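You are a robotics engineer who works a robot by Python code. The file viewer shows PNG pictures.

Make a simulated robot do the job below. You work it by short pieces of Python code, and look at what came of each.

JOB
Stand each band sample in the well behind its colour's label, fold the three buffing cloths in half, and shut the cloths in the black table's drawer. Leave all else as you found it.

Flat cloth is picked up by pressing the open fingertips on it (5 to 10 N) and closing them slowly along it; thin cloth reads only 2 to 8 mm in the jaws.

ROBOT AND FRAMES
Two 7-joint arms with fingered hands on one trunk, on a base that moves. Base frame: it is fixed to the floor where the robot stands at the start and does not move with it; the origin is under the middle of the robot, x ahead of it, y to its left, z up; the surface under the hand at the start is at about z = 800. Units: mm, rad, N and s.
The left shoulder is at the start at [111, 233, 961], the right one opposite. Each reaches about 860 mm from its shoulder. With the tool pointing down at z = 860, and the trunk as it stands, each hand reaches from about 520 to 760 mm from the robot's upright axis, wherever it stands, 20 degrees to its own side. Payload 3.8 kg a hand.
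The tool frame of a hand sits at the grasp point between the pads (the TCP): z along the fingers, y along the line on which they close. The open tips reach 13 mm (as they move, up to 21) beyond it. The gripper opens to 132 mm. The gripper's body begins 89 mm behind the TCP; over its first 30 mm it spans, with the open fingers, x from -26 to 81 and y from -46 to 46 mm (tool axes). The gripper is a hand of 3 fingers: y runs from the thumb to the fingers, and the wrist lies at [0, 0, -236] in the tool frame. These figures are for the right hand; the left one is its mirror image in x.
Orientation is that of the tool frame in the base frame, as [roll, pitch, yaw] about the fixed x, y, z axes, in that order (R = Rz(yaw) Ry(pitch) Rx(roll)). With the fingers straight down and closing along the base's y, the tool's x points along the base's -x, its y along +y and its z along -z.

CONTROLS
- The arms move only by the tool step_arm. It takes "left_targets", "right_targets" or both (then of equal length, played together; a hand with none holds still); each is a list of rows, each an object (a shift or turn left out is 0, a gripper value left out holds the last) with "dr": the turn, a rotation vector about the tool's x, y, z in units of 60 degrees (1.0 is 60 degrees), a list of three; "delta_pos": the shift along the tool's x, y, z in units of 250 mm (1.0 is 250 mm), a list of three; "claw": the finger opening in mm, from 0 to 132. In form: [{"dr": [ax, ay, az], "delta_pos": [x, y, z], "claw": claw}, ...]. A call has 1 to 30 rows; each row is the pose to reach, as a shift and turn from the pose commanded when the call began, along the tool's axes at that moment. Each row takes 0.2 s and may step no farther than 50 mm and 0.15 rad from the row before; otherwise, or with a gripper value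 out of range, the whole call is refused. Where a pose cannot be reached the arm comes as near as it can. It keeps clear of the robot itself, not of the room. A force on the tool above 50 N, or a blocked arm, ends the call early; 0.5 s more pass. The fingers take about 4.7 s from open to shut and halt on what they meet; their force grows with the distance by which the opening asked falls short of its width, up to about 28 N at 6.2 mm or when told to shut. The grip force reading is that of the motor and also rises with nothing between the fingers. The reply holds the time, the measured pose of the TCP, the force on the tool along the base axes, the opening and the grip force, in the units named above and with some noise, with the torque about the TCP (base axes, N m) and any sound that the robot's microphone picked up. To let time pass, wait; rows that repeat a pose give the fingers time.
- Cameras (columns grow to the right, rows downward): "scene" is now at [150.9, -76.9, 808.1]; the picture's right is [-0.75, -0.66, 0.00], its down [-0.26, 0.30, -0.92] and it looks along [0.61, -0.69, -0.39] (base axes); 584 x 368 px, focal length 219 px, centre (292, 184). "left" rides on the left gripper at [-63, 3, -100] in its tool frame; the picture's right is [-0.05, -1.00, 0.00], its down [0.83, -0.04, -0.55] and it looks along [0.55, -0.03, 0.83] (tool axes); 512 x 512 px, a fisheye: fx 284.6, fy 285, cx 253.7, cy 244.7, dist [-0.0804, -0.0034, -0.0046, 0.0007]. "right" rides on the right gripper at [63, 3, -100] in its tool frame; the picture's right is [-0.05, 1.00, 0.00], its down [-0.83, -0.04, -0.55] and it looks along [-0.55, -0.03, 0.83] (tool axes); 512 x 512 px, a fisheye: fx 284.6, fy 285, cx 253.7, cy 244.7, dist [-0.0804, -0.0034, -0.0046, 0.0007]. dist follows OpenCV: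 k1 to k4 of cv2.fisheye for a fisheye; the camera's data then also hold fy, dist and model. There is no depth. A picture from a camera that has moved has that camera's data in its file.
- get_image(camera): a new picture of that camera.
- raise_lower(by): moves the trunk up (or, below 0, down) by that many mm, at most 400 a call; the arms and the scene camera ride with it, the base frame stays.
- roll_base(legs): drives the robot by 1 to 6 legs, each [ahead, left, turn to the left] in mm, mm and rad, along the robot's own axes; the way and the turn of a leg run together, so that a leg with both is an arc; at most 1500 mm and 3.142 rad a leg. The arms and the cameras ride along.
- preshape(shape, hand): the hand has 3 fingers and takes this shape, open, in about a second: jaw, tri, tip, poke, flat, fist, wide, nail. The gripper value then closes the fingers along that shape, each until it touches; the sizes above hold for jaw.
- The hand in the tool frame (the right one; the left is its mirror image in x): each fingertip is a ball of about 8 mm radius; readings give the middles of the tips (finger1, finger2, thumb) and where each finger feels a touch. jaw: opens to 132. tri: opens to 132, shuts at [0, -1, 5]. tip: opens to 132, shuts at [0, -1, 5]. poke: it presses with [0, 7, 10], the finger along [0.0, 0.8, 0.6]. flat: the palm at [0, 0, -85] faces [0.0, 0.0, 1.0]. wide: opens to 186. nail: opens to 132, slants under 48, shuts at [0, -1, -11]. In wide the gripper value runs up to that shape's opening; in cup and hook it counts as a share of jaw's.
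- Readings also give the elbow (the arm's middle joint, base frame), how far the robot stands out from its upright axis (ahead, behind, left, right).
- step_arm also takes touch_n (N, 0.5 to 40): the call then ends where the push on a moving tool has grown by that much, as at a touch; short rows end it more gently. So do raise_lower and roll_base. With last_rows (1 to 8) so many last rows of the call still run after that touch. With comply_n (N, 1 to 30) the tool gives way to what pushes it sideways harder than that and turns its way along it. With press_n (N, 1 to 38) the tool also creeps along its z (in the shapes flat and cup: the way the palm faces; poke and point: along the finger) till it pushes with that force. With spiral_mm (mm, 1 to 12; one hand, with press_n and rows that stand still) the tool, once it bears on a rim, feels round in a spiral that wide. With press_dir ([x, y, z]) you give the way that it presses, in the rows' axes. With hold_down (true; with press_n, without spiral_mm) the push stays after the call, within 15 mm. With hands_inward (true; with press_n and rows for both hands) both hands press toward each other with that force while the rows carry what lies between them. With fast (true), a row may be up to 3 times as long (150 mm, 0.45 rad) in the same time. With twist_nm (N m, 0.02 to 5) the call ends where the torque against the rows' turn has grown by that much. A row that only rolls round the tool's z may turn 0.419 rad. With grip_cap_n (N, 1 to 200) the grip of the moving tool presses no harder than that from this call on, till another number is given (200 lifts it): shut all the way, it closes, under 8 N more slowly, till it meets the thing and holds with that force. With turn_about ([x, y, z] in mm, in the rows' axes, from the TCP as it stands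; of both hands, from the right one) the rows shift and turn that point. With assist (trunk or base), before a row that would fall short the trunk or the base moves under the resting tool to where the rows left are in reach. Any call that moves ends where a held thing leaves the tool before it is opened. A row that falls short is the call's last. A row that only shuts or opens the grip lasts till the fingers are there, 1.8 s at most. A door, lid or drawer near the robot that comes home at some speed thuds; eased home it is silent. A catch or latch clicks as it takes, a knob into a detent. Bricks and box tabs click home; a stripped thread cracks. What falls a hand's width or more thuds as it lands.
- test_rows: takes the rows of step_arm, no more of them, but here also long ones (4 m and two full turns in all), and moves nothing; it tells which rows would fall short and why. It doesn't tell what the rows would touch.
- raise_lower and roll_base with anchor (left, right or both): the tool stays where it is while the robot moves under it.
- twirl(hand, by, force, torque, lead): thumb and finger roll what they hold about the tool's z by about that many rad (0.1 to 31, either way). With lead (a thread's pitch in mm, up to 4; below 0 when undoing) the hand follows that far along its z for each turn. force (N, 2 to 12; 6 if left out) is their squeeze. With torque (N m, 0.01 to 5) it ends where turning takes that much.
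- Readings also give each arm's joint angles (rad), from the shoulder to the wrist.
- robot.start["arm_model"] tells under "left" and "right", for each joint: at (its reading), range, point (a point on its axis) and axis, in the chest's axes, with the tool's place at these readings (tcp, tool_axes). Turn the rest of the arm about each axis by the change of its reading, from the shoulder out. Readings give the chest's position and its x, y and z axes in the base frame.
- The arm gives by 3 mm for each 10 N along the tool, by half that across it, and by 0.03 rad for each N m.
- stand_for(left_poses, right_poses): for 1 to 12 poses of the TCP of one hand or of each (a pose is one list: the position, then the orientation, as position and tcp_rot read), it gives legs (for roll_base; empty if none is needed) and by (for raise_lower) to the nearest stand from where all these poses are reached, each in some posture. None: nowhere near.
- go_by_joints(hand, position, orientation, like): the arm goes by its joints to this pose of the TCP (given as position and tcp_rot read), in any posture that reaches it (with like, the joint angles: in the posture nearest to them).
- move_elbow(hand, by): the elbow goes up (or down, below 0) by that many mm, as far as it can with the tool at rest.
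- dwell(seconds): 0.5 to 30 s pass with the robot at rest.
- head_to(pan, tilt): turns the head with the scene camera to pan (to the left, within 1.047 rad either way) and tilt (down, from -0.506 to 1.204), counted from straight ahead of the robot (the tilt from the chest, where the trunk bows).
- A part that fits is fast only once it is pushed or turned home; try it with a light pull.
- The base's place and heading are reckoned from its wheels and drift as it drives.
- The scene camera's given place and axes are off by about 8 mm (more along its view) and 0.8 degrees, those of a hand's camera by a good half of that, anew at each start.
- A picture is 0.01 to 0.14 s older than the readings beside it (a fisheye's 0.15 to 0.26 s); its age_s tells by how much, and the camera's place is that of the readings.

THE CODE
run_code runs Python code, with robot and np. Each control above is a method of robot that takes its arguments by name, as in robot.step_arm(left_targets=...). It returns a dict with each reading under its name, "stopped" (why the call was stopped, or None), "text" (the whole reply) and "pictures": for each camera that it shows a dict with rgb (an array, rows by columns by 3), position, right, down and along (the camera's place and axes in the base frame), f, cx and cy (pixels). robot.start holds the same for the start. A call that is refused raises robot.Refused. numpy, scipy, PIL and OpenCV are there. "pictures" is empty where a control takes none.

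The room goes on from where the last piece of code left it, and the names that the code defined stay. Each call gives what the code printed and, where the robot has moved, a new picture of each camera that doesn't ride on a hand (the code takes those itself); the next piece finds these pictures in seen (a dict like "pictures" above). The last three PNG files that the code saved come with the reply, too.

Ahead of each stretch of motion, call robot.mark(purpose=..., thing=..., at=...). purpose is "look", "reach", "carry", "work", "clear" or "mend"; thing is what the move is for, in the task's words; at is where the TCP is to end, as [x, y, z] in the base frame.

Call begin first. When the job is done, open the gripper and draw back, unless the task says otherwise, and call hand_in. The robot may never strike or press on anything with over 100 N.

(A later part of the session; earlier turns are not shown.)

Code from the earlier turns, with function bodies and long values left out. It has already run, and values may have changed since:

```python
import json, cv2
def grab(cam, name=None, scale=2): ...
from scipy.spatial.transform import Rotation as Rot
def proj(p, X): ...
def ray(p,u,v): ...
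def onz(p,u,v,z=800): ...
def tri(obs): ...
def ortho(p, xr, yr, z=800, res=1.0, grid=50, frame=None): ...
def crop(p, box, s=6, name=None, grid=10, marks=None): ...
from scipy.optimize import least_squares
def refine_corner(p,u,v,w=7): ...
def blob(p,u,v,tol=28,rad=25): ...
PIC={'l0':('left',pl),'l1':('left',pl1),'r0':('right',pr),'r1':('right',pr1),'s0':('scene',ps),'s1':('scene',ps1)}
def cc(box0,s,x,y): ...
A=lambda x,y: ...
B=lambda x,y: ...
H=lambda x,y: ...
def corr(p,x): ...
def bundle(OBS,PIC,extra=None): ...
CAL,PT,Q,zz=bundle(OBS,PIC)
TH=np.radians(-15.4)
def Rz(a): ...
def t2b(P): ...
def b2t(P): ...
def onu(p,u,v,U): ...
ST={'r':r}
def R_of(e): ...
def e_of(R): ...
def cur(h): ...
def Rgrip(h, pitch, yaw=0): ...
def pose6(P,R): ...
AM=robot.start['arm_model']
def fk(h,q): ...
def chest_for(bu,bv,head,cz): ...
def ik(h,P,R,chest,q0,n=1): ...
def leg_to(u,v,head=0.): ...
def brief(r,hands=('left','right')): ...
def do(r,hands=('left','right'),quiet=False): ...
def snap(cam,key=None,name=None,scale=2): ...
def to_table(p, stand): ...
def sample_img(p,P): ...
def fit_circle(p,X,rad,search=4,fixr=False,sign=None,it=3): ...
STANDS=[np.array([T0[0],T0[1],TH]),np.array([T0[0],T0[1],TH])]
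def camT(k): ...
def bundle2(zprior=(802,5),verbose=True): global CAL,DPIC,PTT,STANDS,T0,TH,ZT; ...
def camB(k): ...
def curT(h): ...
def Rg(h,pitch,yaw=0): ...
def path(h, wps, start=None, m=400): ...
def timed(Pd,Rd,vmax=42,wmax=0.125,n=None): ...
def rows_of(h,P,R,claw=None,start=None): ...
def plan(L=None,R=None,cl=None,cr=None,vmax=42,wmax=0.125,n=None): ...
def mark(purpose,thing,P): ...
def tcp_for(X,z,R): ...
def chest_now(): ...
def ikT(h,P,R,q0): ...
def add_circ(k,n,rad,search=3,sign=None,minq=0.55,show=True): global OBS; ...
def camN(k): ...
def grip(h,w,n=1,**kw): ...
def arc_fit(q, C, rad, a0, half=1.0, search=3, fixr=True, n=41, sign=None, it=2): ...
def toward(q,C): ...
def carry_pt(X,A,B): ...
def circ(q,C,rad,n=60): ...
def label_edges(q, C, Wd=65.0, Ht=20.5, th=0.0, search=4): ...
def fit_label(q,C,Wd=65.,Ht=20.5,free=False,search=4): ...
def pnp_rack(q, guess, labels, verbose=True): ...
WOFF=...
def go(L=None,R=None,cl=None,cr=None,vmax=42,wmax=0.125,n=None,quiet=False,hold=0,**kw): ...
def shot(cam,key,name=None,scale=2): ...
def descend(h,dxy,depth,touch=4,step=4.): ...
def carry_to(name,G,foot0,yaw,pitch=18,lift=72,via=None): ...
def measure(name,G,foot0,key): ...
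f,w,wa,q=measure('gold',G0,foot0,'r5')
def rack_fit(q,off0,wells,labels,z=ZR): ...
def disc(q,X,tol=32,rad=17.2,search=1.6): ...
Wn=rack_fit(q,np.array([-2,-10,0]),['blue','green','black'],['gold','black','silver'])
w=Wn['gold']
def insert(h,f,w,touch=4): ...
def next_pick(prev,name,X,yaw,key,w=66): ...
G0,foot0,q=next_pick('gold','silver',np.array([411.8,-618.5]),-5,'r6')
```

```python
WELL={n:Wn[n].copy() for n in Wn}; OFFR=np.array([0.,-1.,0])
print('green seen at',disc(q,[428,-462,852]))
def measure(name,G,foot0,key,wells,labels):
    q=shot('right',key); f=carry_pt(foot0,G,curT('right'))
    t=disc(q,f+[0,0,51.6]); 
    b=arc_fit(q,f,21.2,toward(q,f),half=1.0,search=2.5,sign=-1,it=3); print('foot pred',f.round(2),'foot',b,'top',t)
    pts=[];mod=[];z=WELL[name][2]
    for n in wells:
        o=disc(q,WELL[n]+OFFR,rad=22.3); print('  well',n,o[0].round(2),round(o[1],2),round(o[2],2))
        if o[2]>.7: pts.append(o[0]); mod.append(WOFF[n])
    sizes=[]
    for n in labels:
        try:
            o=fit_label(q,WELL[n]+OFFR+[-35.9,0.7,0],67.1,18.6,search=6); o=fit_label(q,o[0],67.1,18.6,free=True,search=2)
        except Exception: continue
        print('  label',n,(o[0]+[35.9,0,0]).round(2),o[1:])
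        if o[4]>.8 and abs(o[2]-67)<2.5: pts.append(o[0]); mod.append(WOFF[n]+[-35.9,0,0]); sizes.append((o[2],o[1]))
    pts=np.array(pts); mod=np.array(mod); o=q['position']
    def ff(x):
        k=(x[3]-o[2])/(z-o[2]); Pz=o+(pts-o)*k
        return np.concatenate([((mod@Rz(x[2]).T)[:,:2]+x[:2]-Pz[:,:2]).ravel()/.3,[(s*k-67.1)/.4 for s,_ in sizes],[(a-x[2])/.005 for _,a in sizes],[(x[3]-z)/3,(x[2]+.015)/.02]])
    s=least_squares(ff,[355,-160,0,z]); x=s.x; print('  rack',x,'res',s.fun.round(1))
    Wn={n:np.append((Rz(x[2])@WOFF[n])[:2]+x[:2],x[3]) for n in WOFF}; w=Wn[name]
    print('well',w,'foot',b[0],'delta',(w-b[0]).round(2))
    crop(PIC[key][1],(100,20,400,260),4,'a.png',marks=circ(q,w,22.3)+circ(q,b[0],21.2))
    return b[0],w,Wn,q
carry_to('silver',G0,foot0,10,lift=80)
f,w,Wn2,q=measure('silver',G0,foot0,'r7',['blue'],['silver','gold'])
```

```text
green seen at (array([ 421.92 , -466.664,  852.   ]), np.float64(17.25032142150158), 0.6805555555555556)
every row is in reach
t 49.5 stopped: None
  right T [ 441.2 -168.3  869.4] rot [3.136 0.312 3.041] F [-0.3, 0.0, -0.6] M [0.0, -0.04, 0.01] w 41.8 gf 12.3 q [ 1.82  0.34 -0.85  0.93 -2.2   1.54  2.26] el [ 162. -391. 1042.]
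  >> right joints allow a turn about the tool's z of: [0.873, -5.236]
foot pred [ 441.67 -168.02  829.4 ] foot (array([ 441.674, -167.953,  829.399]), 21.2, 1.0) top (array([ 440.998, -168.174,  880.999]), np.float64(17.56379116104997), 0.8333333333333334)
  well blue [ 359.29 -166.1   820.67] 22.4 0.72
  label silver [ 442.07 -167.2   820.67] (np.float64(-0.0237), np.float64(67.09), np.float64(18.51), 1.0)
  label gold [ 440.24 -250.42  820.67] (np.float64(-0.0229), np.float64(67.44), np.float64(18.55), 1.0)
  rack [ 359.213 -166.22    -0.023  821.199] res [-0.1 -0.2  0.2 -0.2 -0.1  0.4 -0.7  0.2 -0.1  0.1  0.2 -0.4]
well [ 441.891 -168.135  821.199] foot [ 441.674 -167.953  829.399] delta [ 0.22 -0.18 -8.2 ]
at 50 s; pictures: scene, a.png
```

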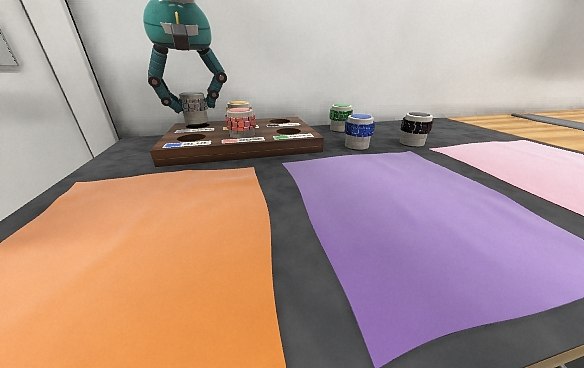

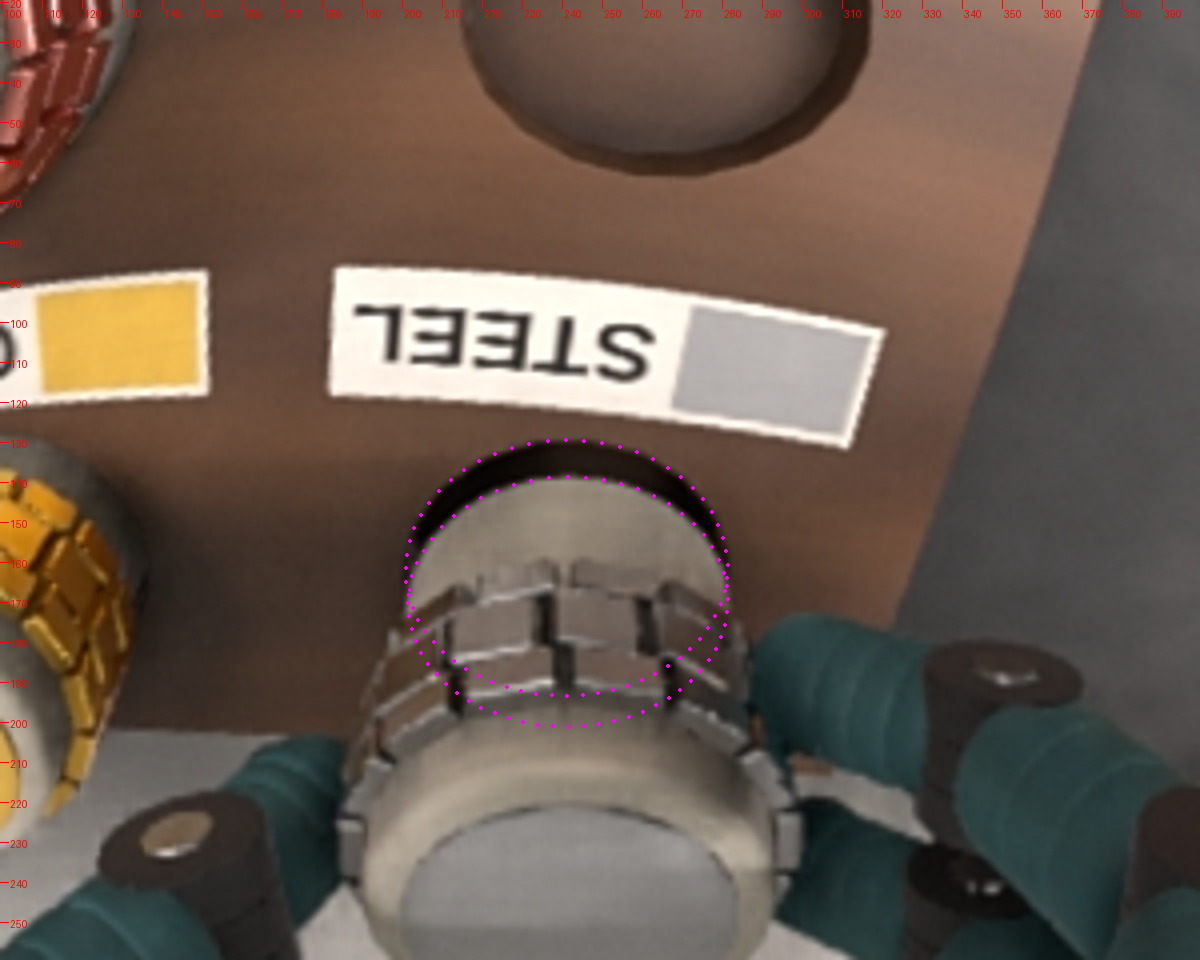

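```python
dep=insert('right',f,w+[0.3,0,0])
assert dep>9
def next_pick(prev,name,X,yaw,key,w0=60,w=66):
    h='right'; P,R=curT(h); Rn=Rg(h,18,yaw); Pg=tcp_for(X,837,Rn); nm={'silver':'steel'}
    mark("clear",nm.get(prev,prev)+" band sample",P+[0,0,45]); do(robot.step_arm(right_targets=[{'claw':w0}]),quiet=True)
    mark("reach",nm.get(name,name)+" band sample",Pg)
    dirn=(Pg-P)*[1,1,0]; dirn/=np.linalg.norm(dirn); zc=908
    wps=[(P+[0,0,36],R),(np.append((P+dirn*30)[:2],zc),R),(np.append((Pg-dirn*30)[:2],zc-4),Rn),(Pg+[0,0,34],Rn),(Pg,Rn)]
    a=plan(R=wps,cr=w,vmax=40)
    for row in a['right_targets'][:4]: row['claw']=w0
    t=robot.test_rows(**a)['text'].split('\n')[0]; assert t.startswith('every'),t
    r=do(robot.step_arm(**a),hands=[h]); assert not r['stopped']
    r=grip(h,0,grip_cap_n=12); print(r['right_fingertips'])
    q=shot('right',key,'a.png'); Xs=disc(q,[X[0],X[1],852]); print(Xs)
    C=np.array([Xs[0][0],Xs[0][1]-.5,curT(h)[0][2]-41.6]); b=arc_fit(q,C,21.2,toward(q,C),half=1.2,sign=-1); print(b)
    return curT(h),b[0],q
G0,foot0,q=next_pick('silver','black',np.array([297.5,-553.]),0,'r8')
```

```text
t 52.4 stopped: stopped in row 8 (right hand): the force on the tool changed by as much as was asked; the commanded pose now lies on the row's line, as far along as the tool got
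  right T [ 442.8 -169.   849.8] rot [3.136 0.314 3.041] F [0.0, 0.1, 1.0] M [-0.06, -0.01, 0.0] w 42.1 gf 12.4 q [ 1.79  0.33 -0.86  0.92 -2.21  1.51  2.26] el [ 161. -390. 1032.]
  >> right joints allow a turn about the tool's z of: [0.873, -5.236]
  >> stopped in row 8 (right hand): the force on the tool changed by as much as was asked; the commanded pose now lies on the row's line, as far along as the tool got
moved [  1.5  -0.5 -19.7] asked [ 0.5 -0.2  0. ] depth in well 11.5
t 57.2 stopped: None
  right T [ 295.1 -554.   842.7] rot [-3.138  0.314  2.872] F [-0.1, 0.1, 0.3] M [-0.01, -0.01, 0.0] w 65.2 gf 0.0 q [ 0.96  1.36 -0.38  1.92 -1.91  1.49  2.26] el [ -21. -721. 1024.]
  >> right joints allow a turn about the tool's z of: [1.047, -5.236]
t 59.1 stopped: None
  right T [ 295.  -553.8  842. ] rot [-3.138  0.314  2.872] F [-0.2, 0.0, 0.1] M [-0.02, -0.01, 0.0] w 41.0 gf 12.0 q [ 0.95  1.36 -0.38  1.92 -1.91  1.49  2.26] el [ -21. -721. 1024.]
  >> right joints allow a turn about the tool's z of: [1.047, -5.236]
[[12.4, 27.1, 4.5], [-12.1, 29.7, 4.9], [0.7, -28.6, 4.1]]
(array([ 298.299, -549.593,  852.   ]), np.float64(17.18621362733518), 1.0)
(array([ 298.458, -550.31 ,  800.4  ]), 21.2, 1.0)
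at 59 s; pictures: scene, a.png
```

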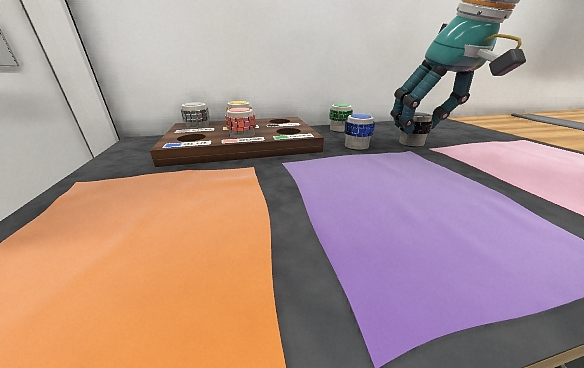

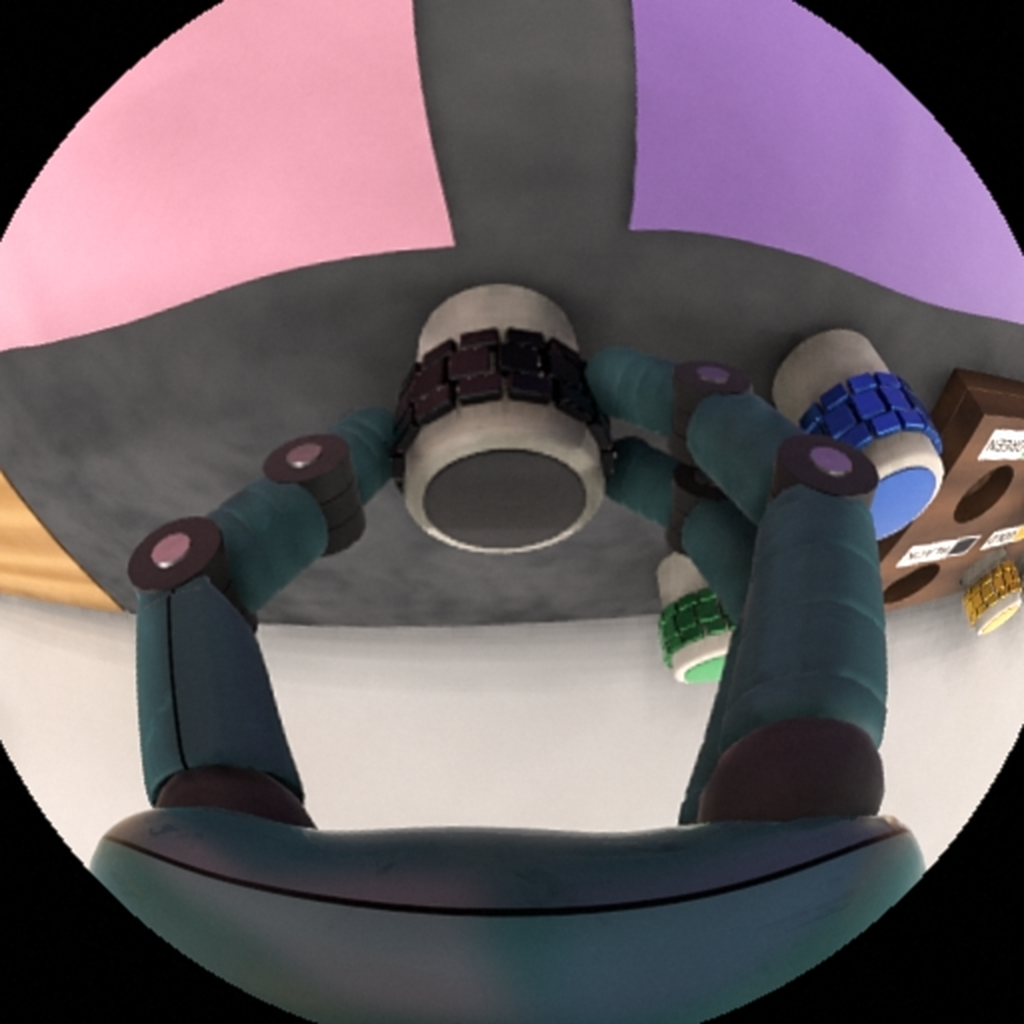

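```python
print('blue',disc(q,[309,-441,852]),'foot',arc_fit(q,[309,-441,800],21.2,toward(q,np.array([309,-441,800])),half=1.1,sign=-1,it=3))
OFFR=np.array([-0.5,1.,0])
carry_to('black',G0,foot0,25,lift=72)
f,w,Wn2,q=measure('black',G0,foot0,'r9',['green'],['black','gold'])
```

```text
blue (array([ 304.611, -443.453,  852.   ]), np.float64(17.730824949179706), 0.5416666666666667) foot (array([ 309.905, -443.696,  800.   ]), 21.2, 1.0)
every row is in reach
t 61.7 stopped: None
  right T [ 436.7 -335.8  869.4] rot [ 3.138  0.314 -2.978] F [-0.1, 0.2, -0.5] M [-0.03, -0.01, 0.0] w 41.0 gf 11.8 q [ 1.59  0.76 -0.73  1.29 -2.02  1.56  1.86] el [ 140. -542. 1019.]
  >> right joints allow a turn about the tool's z of: [1.571, -4.887]
foot pred [ 438.18 -331.23  828.23] foot (array([ 438.396, -331.306,  828.228]), 21.2, 1.0) top (array([ 438.308, -330.976,  879.828]), np.float64(17.23157478353352), 1.0)
  well green [ 353.93 -330.34  820.67] 22.39 1.0
  label black [ 436.52 -331.16  820.67] (np.float64(-0.0198), np.float64(66.86), np.float64(18.43), 1.02)
  label gold [ 438.19 -248.75  820.67] (np.float64(-0.0198), np.float64(66.72), np.float64(18.41), 1.02)
  rack [ 357.253 -164.773   -0.02   820.231] res [ 0.2  0.2 -0.  -0.1 -0.2 -0.1 -0.  -0.4 -0.  -0.  -0.1 -0.2]
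well [ 436.673 -331.773  820.231] foot [ 438.396 -331.306  828.228] delta [-1.72 -0.47 -8.  ]
at 62 s; pictures: scene, a.png
```

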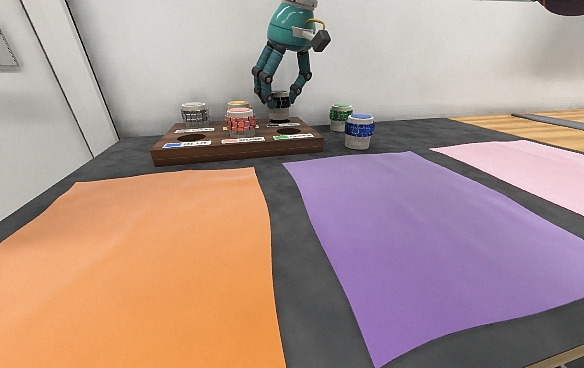

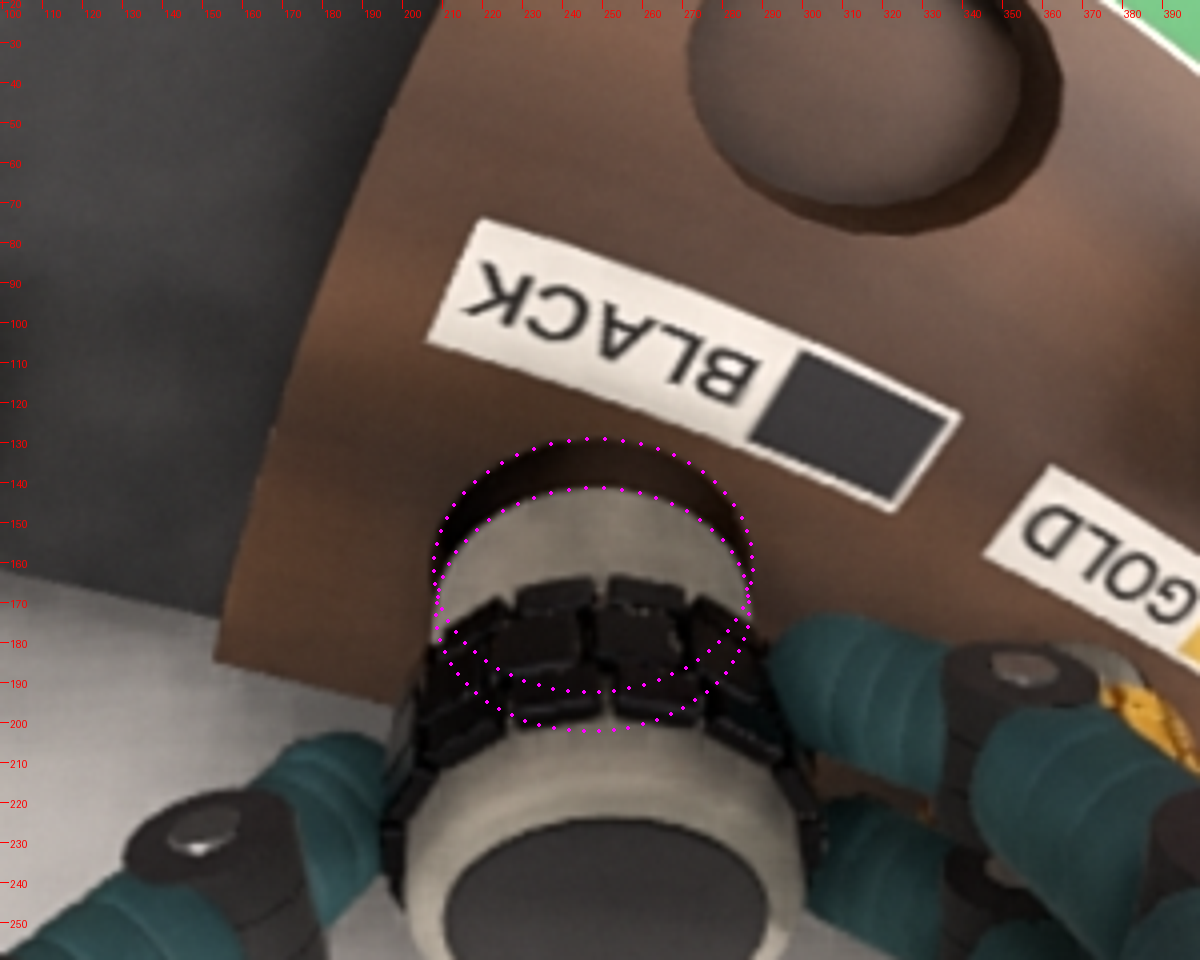

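```python
dep=insert('right',f,w)
assert dep>9
WELL={n:Wn2[n].copy() for n in Wn2}
G0,foot0,q=next_pick('black','green',np.array([424.5,-468.]),8,'r10',w0=58,w=68)
assert 38<ST['r']['right_grip_width']<44
OFFR=np.array([0,0.,0])
carry_to('green',G0,foot0,28,lift=58)
f,w,Wn2,q=measure('green',G0,foot0,'r11',[],['green','rose'])
```

```text
t 64.6 stopped: stopped in row 8 (right hand): the force on the tool changed by as much as was asked; the commanded pose now lies on the row's line, as far along as the tool got
  right T [ 435.3 -336.4  851.6] rot [ 3.138  0.314 -2.978] F [0.3, 0.5, 1.0] M [-0.03, -0.01, -0.01] w 41.4 gf 11.9 q [ 1.56  0.76 -0.74  1.3  -2.04  1.53  1.87] el [ 137. -544. 1010.]
  >> right joints allow a turn about the tool's z of: [1.571, -4.887]
  >> stopped in row 8 (right hand): the force on the tool changed by as much as was asked; the commanded pose now lies on the row's line, as far along as the tool got
moved [ -1.4  -0.3 -18.2] asked [-1.7 -0.5  0. ] depth in well 10.2
t 67.9 stopped: None
  right T [ 422.4 -469.   841.6] rot [-3.138  0.318  3.013] F [-0.4, 0.4, 0.3] M [-0.05, -0.04, -0.02] w 67.3 gf 0.1 q [ 1.4   0.99 -0.65  1.41 -2.04  1.52  2.02] el [  93. -621. 1007.]
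  >> right joints allow a turn about the tool's z of: [1.396, -5.061]
t 69.7 stopped: None
  right T [ 422.6 -468.9  841.9] rot [-3.137  0.318  3.013] F [-0.2, 0.2, 0.3] M [-0.04, -0.03, -0.01] w 42.1 gf 11.8 q [ 1.4   0.99 -0.65  1.41 -2.04  1.52  2.02] el [  93. -621. 1007.]
  >> right joints allow a turn about the tool's z of: [1.396, -5.061]
[[12.2, 27.9, 5.2], [-11.8, 29.5, 5.0], [-0.6, -30.5, 4.0]]
(array([ 422.128, -465.083,  852.   ]), np.float64(17.097954475007686), 1.0)
(array([ 423.504, -465.405,  800.3  ]), 21.2, 1.0)
every row is in reach
t 71.7 stopped: None
  right T [ 354.8 -333.1  869.7] rot [ 3.133  0.313 -2.934] F [-0.2, 0.1, -0.8] M [-0.01, -0.03, 0.0] w 40.7 gf 12.1 q [ 1.46  0.89 -0.7   1.7  -1.97  1.63  2.06] el [ 113. -590. 1003.]
  >> right joints allow a turn about the tool's z of: [1.222, -5.061]
foot pred [ 354.2  -329.12  827.74] foot (array([ 354.151, -329.043,  827.738]), 21.2, 1.0) top (array([ 353.252, -329.464,  879.338]), np.float64(16.977881360532855), 1.0)
  label green [ 354.68 -328.5   820.23] (np.float64(-0.019), np.float64(66.79), np.float64(18.4), 1.02)
  label rose [ 356.28 -246.15  820.23] (np.float64(-0.0215), np.float64(66.57), np.float64(18.4), 1.0)
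  rack [ 358.199 -163.578   -0.02   819.552] res [-0.1  0.2  0.1 -0.2  0.1 -0.4  0.2 -0.3 -0.2 -0.2]
well [ 354.909 -328.946  819.552] foot [ 354.151 -329.043  827.738] delta [ 0.76  0.1  -8.19]
at 72 s; pictures: scene, a.png
```

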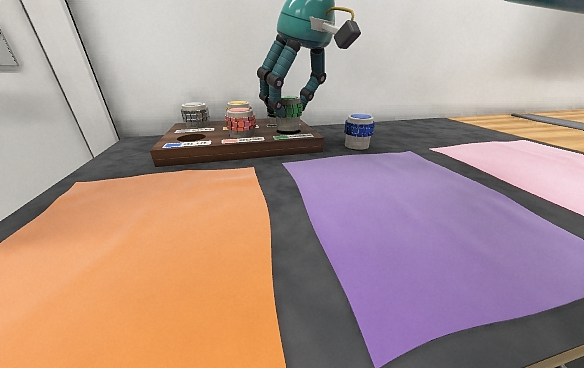

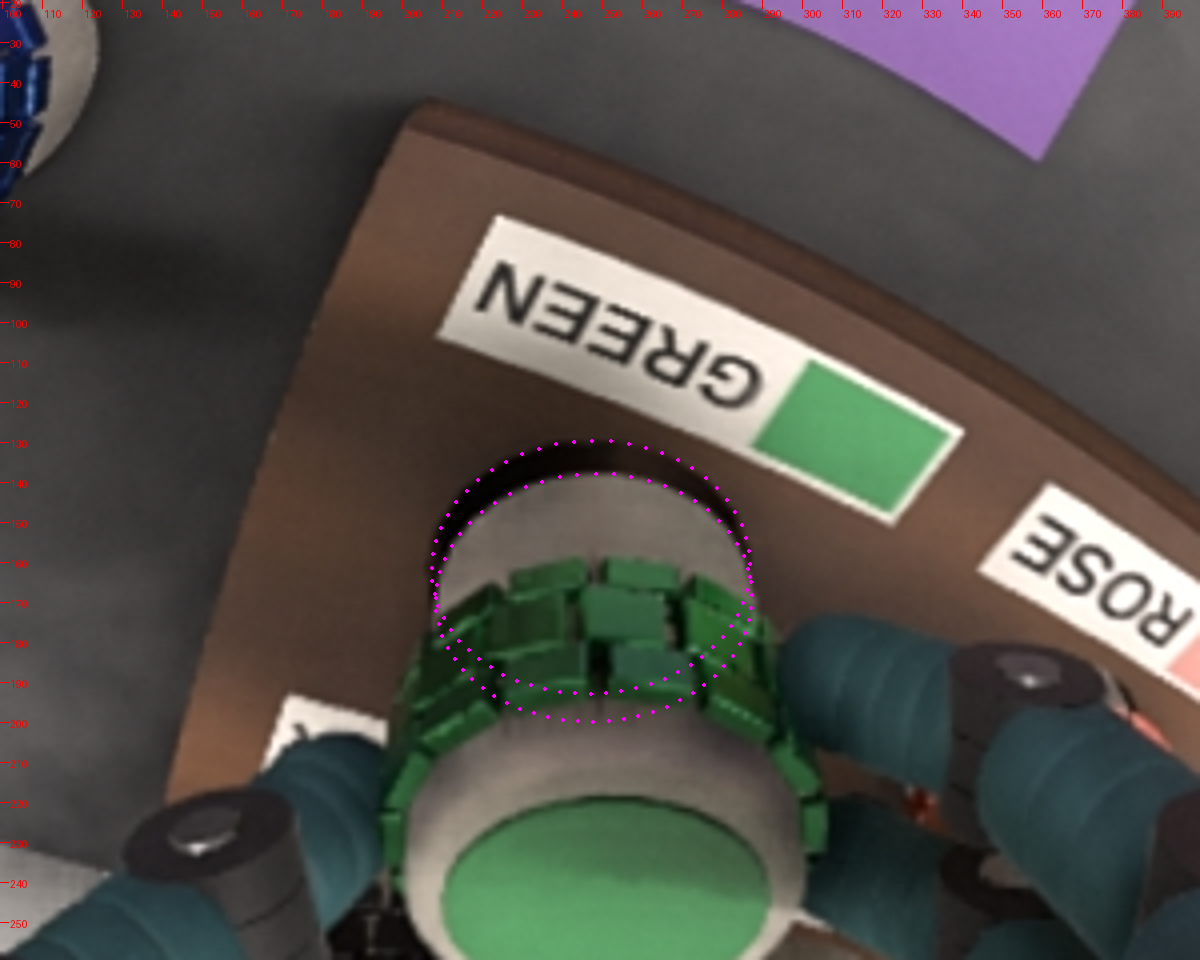

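```python
dep=insert('right',f,w+[-0.6,-0.3,0])
assert dep>8.5
G0,foot0,q=next_pick('green','blue',np.array([309.5,-446.]),12,'r12',w0=58,w=68)
assert 38<ST['r']['right_grip_width']<44
WELL={n:Wn2[n].copy() for n in Wn2}; OFFR=np.array([1.,-1.5,0.7])
carry_to('blue',G0,foot0,22,lift=80)
f,w,Wn3,q=measure('blue',G0,foot0,'r13',[],['blue','rose'])
```

```text
t 74.4 stopped: stopped in row 8 (right hand): the force on the tool changed by as much as was asked; the commanded pose now lies on the row's line, as far along as the tool got
  right T [ 355.4 -332.9  852.5] rot [ 3.135  0.313 -2.934] F [0.1, 0.0, 1.3] M [-0.03, -0.02, 0.0] w 40.7 gf 12.2 q [ 1.44  0.88 -0.71  1.7  -2.    1.6   2.05] el [ 111. -591.  995.]
  >> right joints allow a turn about the tool's z of: [1.222, -5.061]
  >> stopped in row 8 (right hand): the force on the tool changed by as much as was asked; the commanded pose now lies on the row's line, as far along as the tool got
moved [  0.5   0.1 -16.8] asked [ 0.2 -0.2  0. ] depth in well 8.6
t 77.6 stopped: None
  right T [ 308.3 -446.5  841.4] rot [3.14  0.313 3.087] F [-0.5, 0.5, 0.2] M [-0.08, -0.07, -0.03] w 67.3 gf 0.1 q [ 1.18  1.16 -0.56  1.94 -1.97  1.57  2.25] el [  39. -676.  999.]
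  >> right joints allow a turn about the tool's z of: [1.047, -5.236]
t 79.6 stopped: None
  right T [ 308.3 -446.7  841.4] rot [3.14  0.313 3.087] F [-0.2, 0.2, 0.4] M [-0.04, -0.03, -0.01] w 41.4 gf 11.9 q [ 1.18  1.16 -0.56  1.94 -1.97  1.57  2.25] el [  39. -676.  999.]
  >> right joints allow a turn about the tool's z of: [1.047, -5.236]
[[12.0, 24.6, 5.3], [-11.9, 27.6, 4.7], [0.1, -31.1, 3.7]]
(array([ 308.314, -444.786,  852.   ]), np.float64(16.8709379193464), 1.0)
(array([ 310.039, -445.018,  799.8  ]), 21.2, 1.0)
every row is in reach
t 82.5 stopped: None
  right T [ 359.  -166.3  868.7] rot [-3.14   0.32  -3.035] F [-0.2, 0.0, -0.7] M [0.0, -0.03, 0.0] w 40.7 gf 11.7 q [ 1.72  0.51 -0.92  1.44 -2.09  1.62  2.36] el [ 160. -454. 1023.]
  >> right joints allow a turn about the tool's z of: [1.047, -5.411]
foot pred [ 360.81 -164.44  826.91] foot (array([ 360.656, -164.633,  826.911]), 21.2, 1.0) top (array([ 359.846, -164.381,  878.511]), np.float64(17.055966851797066), 1.0)
  label blue [ 359.66 -164.49  820.25] (np.float64(-0.0228), np.float64(66.7), np.float64(18.35), 1.0)
  label rose [ 357.85 -247.21  820.25] (np.float64(-0.0209), np.float64(66.9), np.float64(18.39), 1.0)
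  rack [ 359.77  -165.32    -0.022  819.238] res [-0.  -0.4  0.   0.4 -0.6 -0.1 -0.2  0.2 -0.1 -0.3]
well [ 359.77  -165.32   819.238] foot [ 360.656 -164.633  826.911] delta [-0.89 -0.69 -7.67]
at 83 s; pictures: scene, a.png
```

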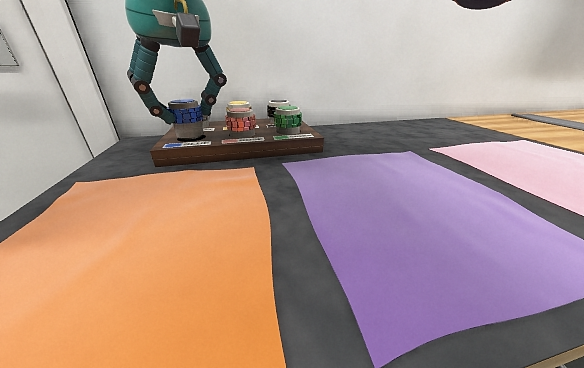

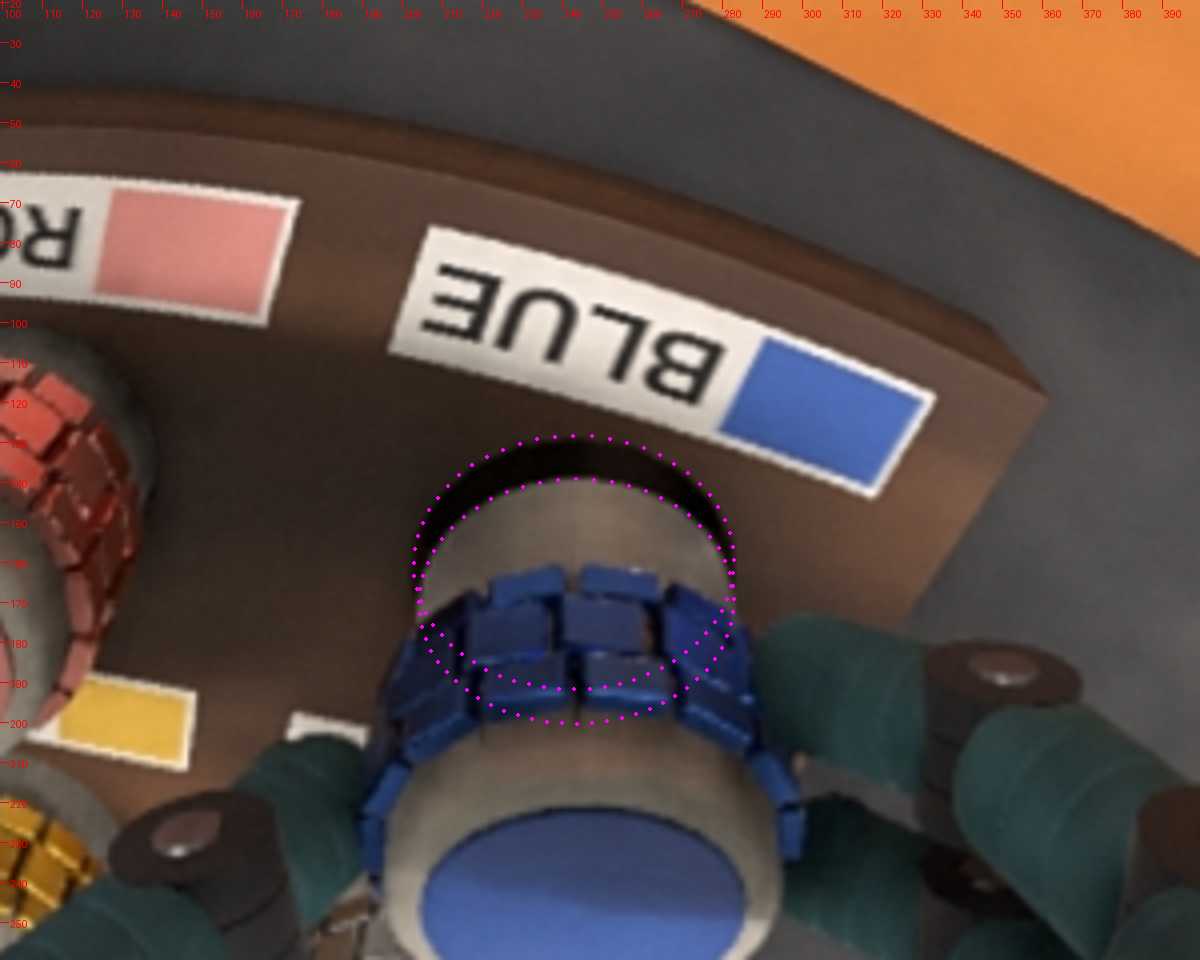

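```python
dep=insert('right',f,w+[-0.7,-0.3,0])
shot('scene','s5'); crop(PIC['s5'][1],(140,75,340,175),6,'b.png');
```

```text
t 85.2 stopped: stopped in row 8 (right hand): the force on the tool changed by as much as was asked; the commanded pose now lies on the row's line, as far along as the tool got
  right T [ 357.5 -167.8  851.7] rot [-3.138  0.32  -3.033] F [-0.1, 0.0, 0.8] M [-0.01, -0.07, -0.01] w 41.0 gf 11.5 q [ 1.69  0.51 -0.94  1.45 -2.11  1.59  2.37] el [ 157. -456. 1014.]
  >> right joints allow a turn about the tool's z of: [1.047, -5.411]
  >> stopped in row 8 (right hand): the force on the tool changed by as much as was asked; the commanded pose now lies on the row's line, as far along as the tool got
moved [ -1.6  -1.4 -16.8] asked [-1.6 -1.   0. ] depth in well 9.1
at 85 s; pictures: scene, b.png
```

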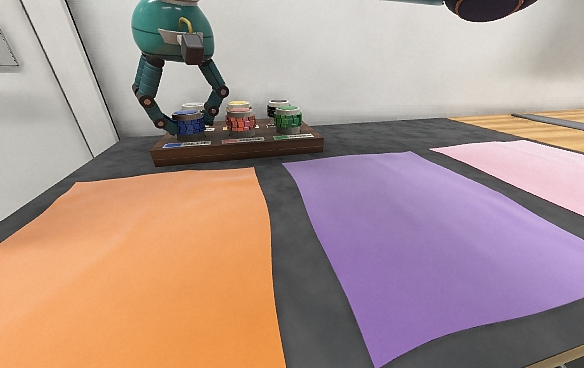

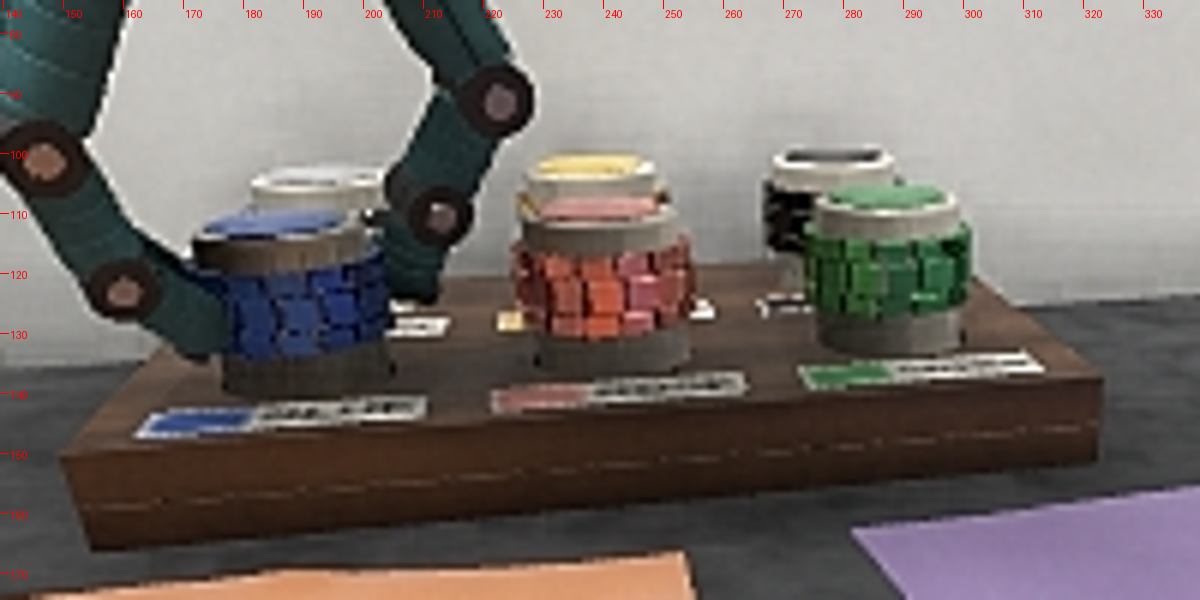

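```python
CAL['right'][0]-=2.9
def Re(phi,roll=0.,yaw=0.):
    # thumb far, fingers near, cameras outward; fingers pitched ahead by phi
    f=np.radians(phi); z=np.array([np.sin(f),0,-np.cos(f)]); y=np.array([-np.cos(f),0,-np.sin(f)])
    return Rz(np.radians(yaw))@Rot.from_euler('x',np.radians(roll)).as_matrix()@np.stack([np.cross(y,z),y,z],1)
for bu,cz in [(-480,1088),(-460,1088)]:
    ch=chest_for(bu,-132,0,cz); ch=(ch[0]+Rz(TH)@[22,0,0],ch[1]); print(bu,cz,b2t(ch[0]))
    q0=np.array([1.2,0.8,-0.8,1.8,-1.6,1.2,0.5])
    for u,z,phi in [(0,790,45),(-150,830,15),(-30,920,10),(100,815,-10),(100,815,0),(-30,850,0),(-30,800,0),(-150,685,0),(-150,685,-10)]:
        q,e,el=ik('right',t2b([u,-217,z]),Rz(TH)@Re(phi),ch,q0); print((u,z,phi),q.round(2),round(e,1),el.round()); q0=q
print(b2t(ST['r']['chest position']))
```

```text
-480 1088 [-441.685 -132.    1088.   ]
(0, 790, 45) [ 1.34  0.81 -1.35  2.3  -2.81  1.71  1.72] 0.0 [-133. -514.  974.]
(-150, 830, 15) [ 1.38  0.71 -1.04  2.46 -2.01  1.96  1.88] 15.2 [-116. -482.  979.]
(-30, 920, 10) [ 1.54  0.79 -0.8   2.08 -1.76  1.94  1.5 ] 0.0 [-103. -493. 1043.]
(100, 815, -10) [ 1.58  0.53 -0.93  1.09 -1.79  1.81  0.83] 0.0 [ -84. -412. 1022.]
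(100, 815, 0) [ 1.52  0.62 -0.93  1.35 -1.89  1.73  0.96] 0.0 [ -92. -443. 1012.]
(-30, 850, 0) [ 1.43  0.75 -0.86  1.94 -1.77  1.87  1.38] 0.0 [-112. -493. 1004.]
(-30, 800, 0) [ 1.35  0.74 -0.93  1.93 -1.87  1.79  1.35] 0.0 [-122. -496.  980.]
(-150, 685, 0) [ 1.07  0.72 -1.14  2.19 -2.2   1.7   1.56] 0.0 [-177. -514.  901.]
(-150, 685, -10) [ 1.08  0.7  -1.08  2.06 -2.    1.7   1.46] 0.0 [-173. -509.  903.]
-460 1088 [-421.685 -132.    1088.   ]
(0, 790, 45) [ 1.38  0.8  -1.42  2.36 -2.81  1.75  1.81] 0.0 [-107. -509.  982.]
(-150, 830, 15) [ 1.42  0.67 -1.09  2.46 -1.98  1.96  1.95] 27.5 [ -88. -468.  985.]
(-30, 920, 10) [ 1.55  0.81 -0.82  2.15 -1.72  1.93  1.57] 0.0 [ -83. -497. 1049.]
(100, 815, -10) [ 1.56  0.58 -0.95  1.22 -1.75  1.81  0.91] 0.0 [ -68. -429. 1019.]
(100, 815, 0) [ 1.51  0.66 -0.95  1.45 -1.86  1.73  1.03] 0.0 [ -76. -456. 1012.]
(-30, 850, 0) [ 1.43  0.78 -0.89  2.02 -1.75  1.85  1.45] 0.0 [ -93. -499. 1008.]
(-30, 800, 0) [ 1.35  0.77 -0.96  2.   -1.86  1.78  1.42] 0.0 [-103. -502.  983.]
(-150, 685, 0) [ 1.07  0.73 -1.19  2.24 -2.21  1.69  1.63] 0.0 [-157. -515.  903.]
(-150, 685, -10) [ 1.08  0.72 -1.12  2.12 -2.01  1.68  1.52] 0.0 [-153. -512.  905.]
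[-203.238 -195.954 1087.4  ]
at 85 s; pictures: none, as the robot has not moved
```

```python
def ik_best(h,P,R,ch,q0):
    cp,cR=ch; Pc=cR.T@(t2b(P)-cp); Rc=cR.T@Rz(TH)@R; rg=np.array(AM[h]['range']); mid=rg.mean(1); hw=(rg[:,1]-rg[:,0])/2
    def f(q):
        p,Rr,_=fk(h,q); return np.concatenate([p-Pc,300*Rot.from_matrix(Rr@Rc.T).as_rotvec(),2*((q-mid)/hw)**3])
    s=least_squares(f,np.clip(q0,rg[:,0]+.03,rg[:,1]-.03),bounds=(rg[:,0]+.02,rg[:,1]-.02)); _,_,pts=fk(h,s.x)
    return s.x,np.linalg.norm(s.fun[:6]),b2t(cR@pts[3]+cp),b2t(cR@pts[5]+cp)
for bu,cz in [(-520,1088),(-540,1088)]:
    ch=chest_for(bu,-132,0,cz); ch=(ch[0]+Rz(TH)@[22,0,0],ch[1]); print(bu,cz,b2t(ch[0]))
    q0=np.array([1.2,0.8,-0.8,1.8,-1.6,1.2,0.5])
    for u,z,phi in [(0,790,45),(0,790,38),(-150,830,10),(-150,830,0),(-30,920,10),(100,815,-10),(100,815,0),(-30,850,0),(-150,685,0),(-150,685,-10)]:
        q,e,el,wr=ik_best('right',[u,-217,z],Re(phi),ch,q0); print((u,z,phi),q.round(2),round(e,1),el.round()); q0=q
```

```text
-520 1088 [-481.685 -132.    1088.   ]
(0, 790, 45) [ 1.74  0.84 -1.74  2.19 -2.65  1.44  2.  ] 0.0 [-136. -487. 1081.]
(0, 790, 38) [ 1.75  0.86 -1.67  2.15 -2.48  1.37  1.89] 0.0 [-139. -495. 1088.]
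(-150, 830, 10) [ 1.94  0.94 -1.59  2.37 -1.79  1.32  1.88] 0.0 [-145. -499. 1152.]
(-150, 830, 0) [ 1.93  0.96 -1.58  2.24 -1.57  1.28  1.68] 0.0 [-147. -504. 1150.]
(-30, 920, 10) [ 2.1   0.99 -1.53  1.95 -1.48  1.36  1.4 ] 0.0 [-158. -499. 1199.]
(100, 815, -10) [ 1.91  0.49 -1.64  0.75 -1.18  1.5   0.62] 0.0 [-112. -366. 1101.]
(100, 815, 0) [ 1.9   0.64 -1.59  1.11 -1.37  1.34  0.84] 0.0 [-116. -414. 1113.]
(-30, 850, 0) [ 1.97  0.9  -1.58  1.8  -1.42  1.32  1.28] 0.0 [-140. -486. 1157.]
(-150, 685, 0) [ 1.58  0.81 -1.64  2.07 -1.95  1.23  1.69] 0.0 [-145. -495. 1031.]
(-150, 685, -10) [ 1.59  0.8  -1.63  1.93 -1.7   1.21  1.48] 0.0 [-143. -490. 1035.]
-540 1088 [-501.685 -132.    1088.   ]
(0, 790, 45) [ 1.73  0.84 -1.71  2.12 -2.64  1.39  1.95] 0.0 [-157. -490. 1079.]
(0, 790, 38) [ 1.75  0.86 -1.65  2.08 -2.46  1.32  1.84] 0.0 [-159. -495. 1087.]
(-150, 830, 10) [ 1.93  0.95 -1.59  2.31 -1.77  1.31  1.81] 0.0 [-166. -502. 1151.]
(-150, 830, 0) [ 1.93  0.96 -1.58  2.17 -1.55  1.28  1.61] 0.0 [-167. -504. 1150.]
(-30, 920, 10) [ 2.09  0.97 -1.54  1.87 -1.48  1.35  1.34] 0.0 [-174. -494. 1197.]
(100, 815, -10) [ 1.89  0.35 -1.59  0.44 -1.22  1.58  0.46] 0.1 [-135. -325. 1084.]
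(100, 815, 0) [ 1.89  0.58 -1.59  0.95 -1.35  1.36  0.75] 0.0 [-134. -395. 1107.]
(-30, 850, 0) [ 1.97  0.88 -1.58  1.71 -1.41  1.32  1.22] 0.0 [-157. -479. 1155.]
(-150, 685, 0) [ 1.59  0.81 -1.63  2.01 -1.92  1.21  1.62] 0.0 [-164. -493. 1035.]
(-150, 685, -10) [ 1.6   0.79 -1.62  1.86 -1.66  1.2   1.42] 0.0 [-161. -486. 1038.]
at 85 s; pictures: none, as the robot has not moved
```

```python
P,R=curT('right'); PHI=40
Pr=np.array([240,-277,915.]); Pl=np.array([240,-107,915.])
mark("clear","blue band sample",Pr); do(robot.step_arm(right_targets=[{'claw':58}]),quiet=True)
go(R=[(P+[0,0,30],R),(P+[-12,-12,56],R)],cr=58,vmax=30,quiet=True) if False else None
pr_=path('right',[(P+[0,0,36],R),(P+[-25,-25,66],Rot.from_rotvec([0,0,0.25]).as_matrix()@R),(Pr,Re(PHI))]); 
n=len(timed(*pr_)[0]); Pl0,Rl0=curT('left')
pl_=path('left',[(Pl,Re(PHI))]); k=6
Pq,Rq=timed(*pl_,n=n-k); n=max(n,len(Pq)+k)
a={'right_targets':rows_of('right',*timed(*pr_,n=n),58),'left_targets':rows_of('left',np.vstack([[Pl0]*(n-len(Pq)),Pq]),np.concatenate([[Rl0]*(n-len(Pq)),Rq]))}
t=robot.test_rows(**a)['text']; print(n,t); assert t.startswith('every')
do(robot.step_arm(**a))
```

```text
15 every row is in reach
left fingertips at the last pose, as now bent (base frame): [[509.0, -168.0, 886.0], [504.0, -191.0, 887.0], [564.0, -196.0, 938.0]]
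right fingertips at the last pose, as now bent (base frame): [[459.0, -355.0, 889.0], [466.0, -332.0, 889.0], [516.0, -359.0, 937.0]]
t 90.0 stopped: None
  left T [ 240.4 -107.   915. ] rot [-2.442  0.001 -1.841] F [0.3, 0.9, 0.2] M [-0.11, 0.1, -0.12] w 61.2 gf 0.0 q [ 1.86  0.98 -1.27  2.38 -2.23  1.69  1.78] el [ 128.  188. 1108.]
  right T [ 240.  -276.9  915.7] rot [-2.447 -0.002 -1.839] F [-0.8, 0.4, 0.1] M [-0.05, -0.09, -0.01] w 57.6 gf 0.0 q [ 1.74  0.92 -1.13  2.37 -2.27  1.8   1.71] el [ 136. -571. 1072.]
  >> left joints allow a turn about the tool's z of: [5.411, -1.396]
  >> right joints allow a turn about the tool's z of: [1.396, -5.411]
at 90 s; pictures: scene
```

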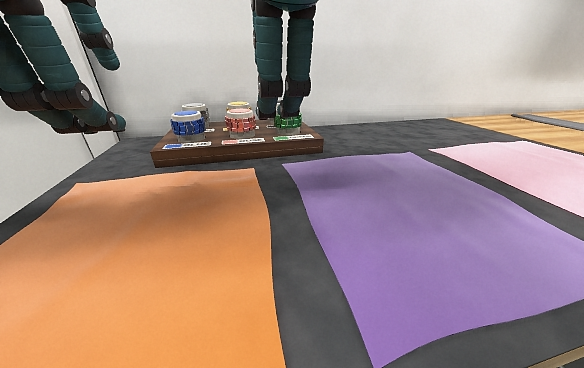

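```python
mark("reach","orange buffing cloth",[-30,-217,915])
do(robot.roll_base(legs=[leg_to(-510,-130)]),quiet=True)
do(robot.head_to(pan=0.0,tilt=0.5),quiet=True)
do(robot.preshape(shape='tri',hand='left'),quiet=True); r=do(robot.preshape(shape='tri',hand='right'))
print(r['left_fingertips'],r['right_fingertips'],r['robot x, y, heading'],b2t([*r['robot x, y, heading'][:2],0]))
STANDS.append(STANDS[-1].copy())
ql=shot('left','l20','a.png'); qr=shot('right','r20','b.png'); qs=shot('scene','s20')
ortho(qs,(-60,480),(-520,120),res=0.6).save('c.png')
```

```text
t 95.2 stopped: None
  left T [-22.4 -50.1 915.2] rot [-2.443  0.002 -1.852] F [0.4, 1.0, 0.1] M [-0.11, 0.1, -0.14] w 131.8 gf 0.1 q [ 1.86  0.98 -1.27  2.38 -2.23  1.69  1.78] el [-132.  247. 1108.]
  right T [ -24.5 -219.8  915.5] rot [-2.448 -0.002 -1.852] F [-0.8, 0.4, 0.2] M [-0.05, -0.09, -0.02] w 130.7 gf 0.0 q [ 1.74  0.92 -1.13  2.37 -2.27  1.8   1.71] el [-132. -513. 1072.]
[[-12.0, 74.6, 5.0], [11.7, 73.5, 6.0], [-0.4, -75.1, 3.9]] [[11.9, 72.5, 5.7], [-12.4, 72.0, 6.1], [-0.6, -73.6, 4.9]] [-190.6, -13.2, -0.27] [-502.228 -133.79     0.   ]
at 95 s; pictures: scene, a.png, b.png, c.png
```

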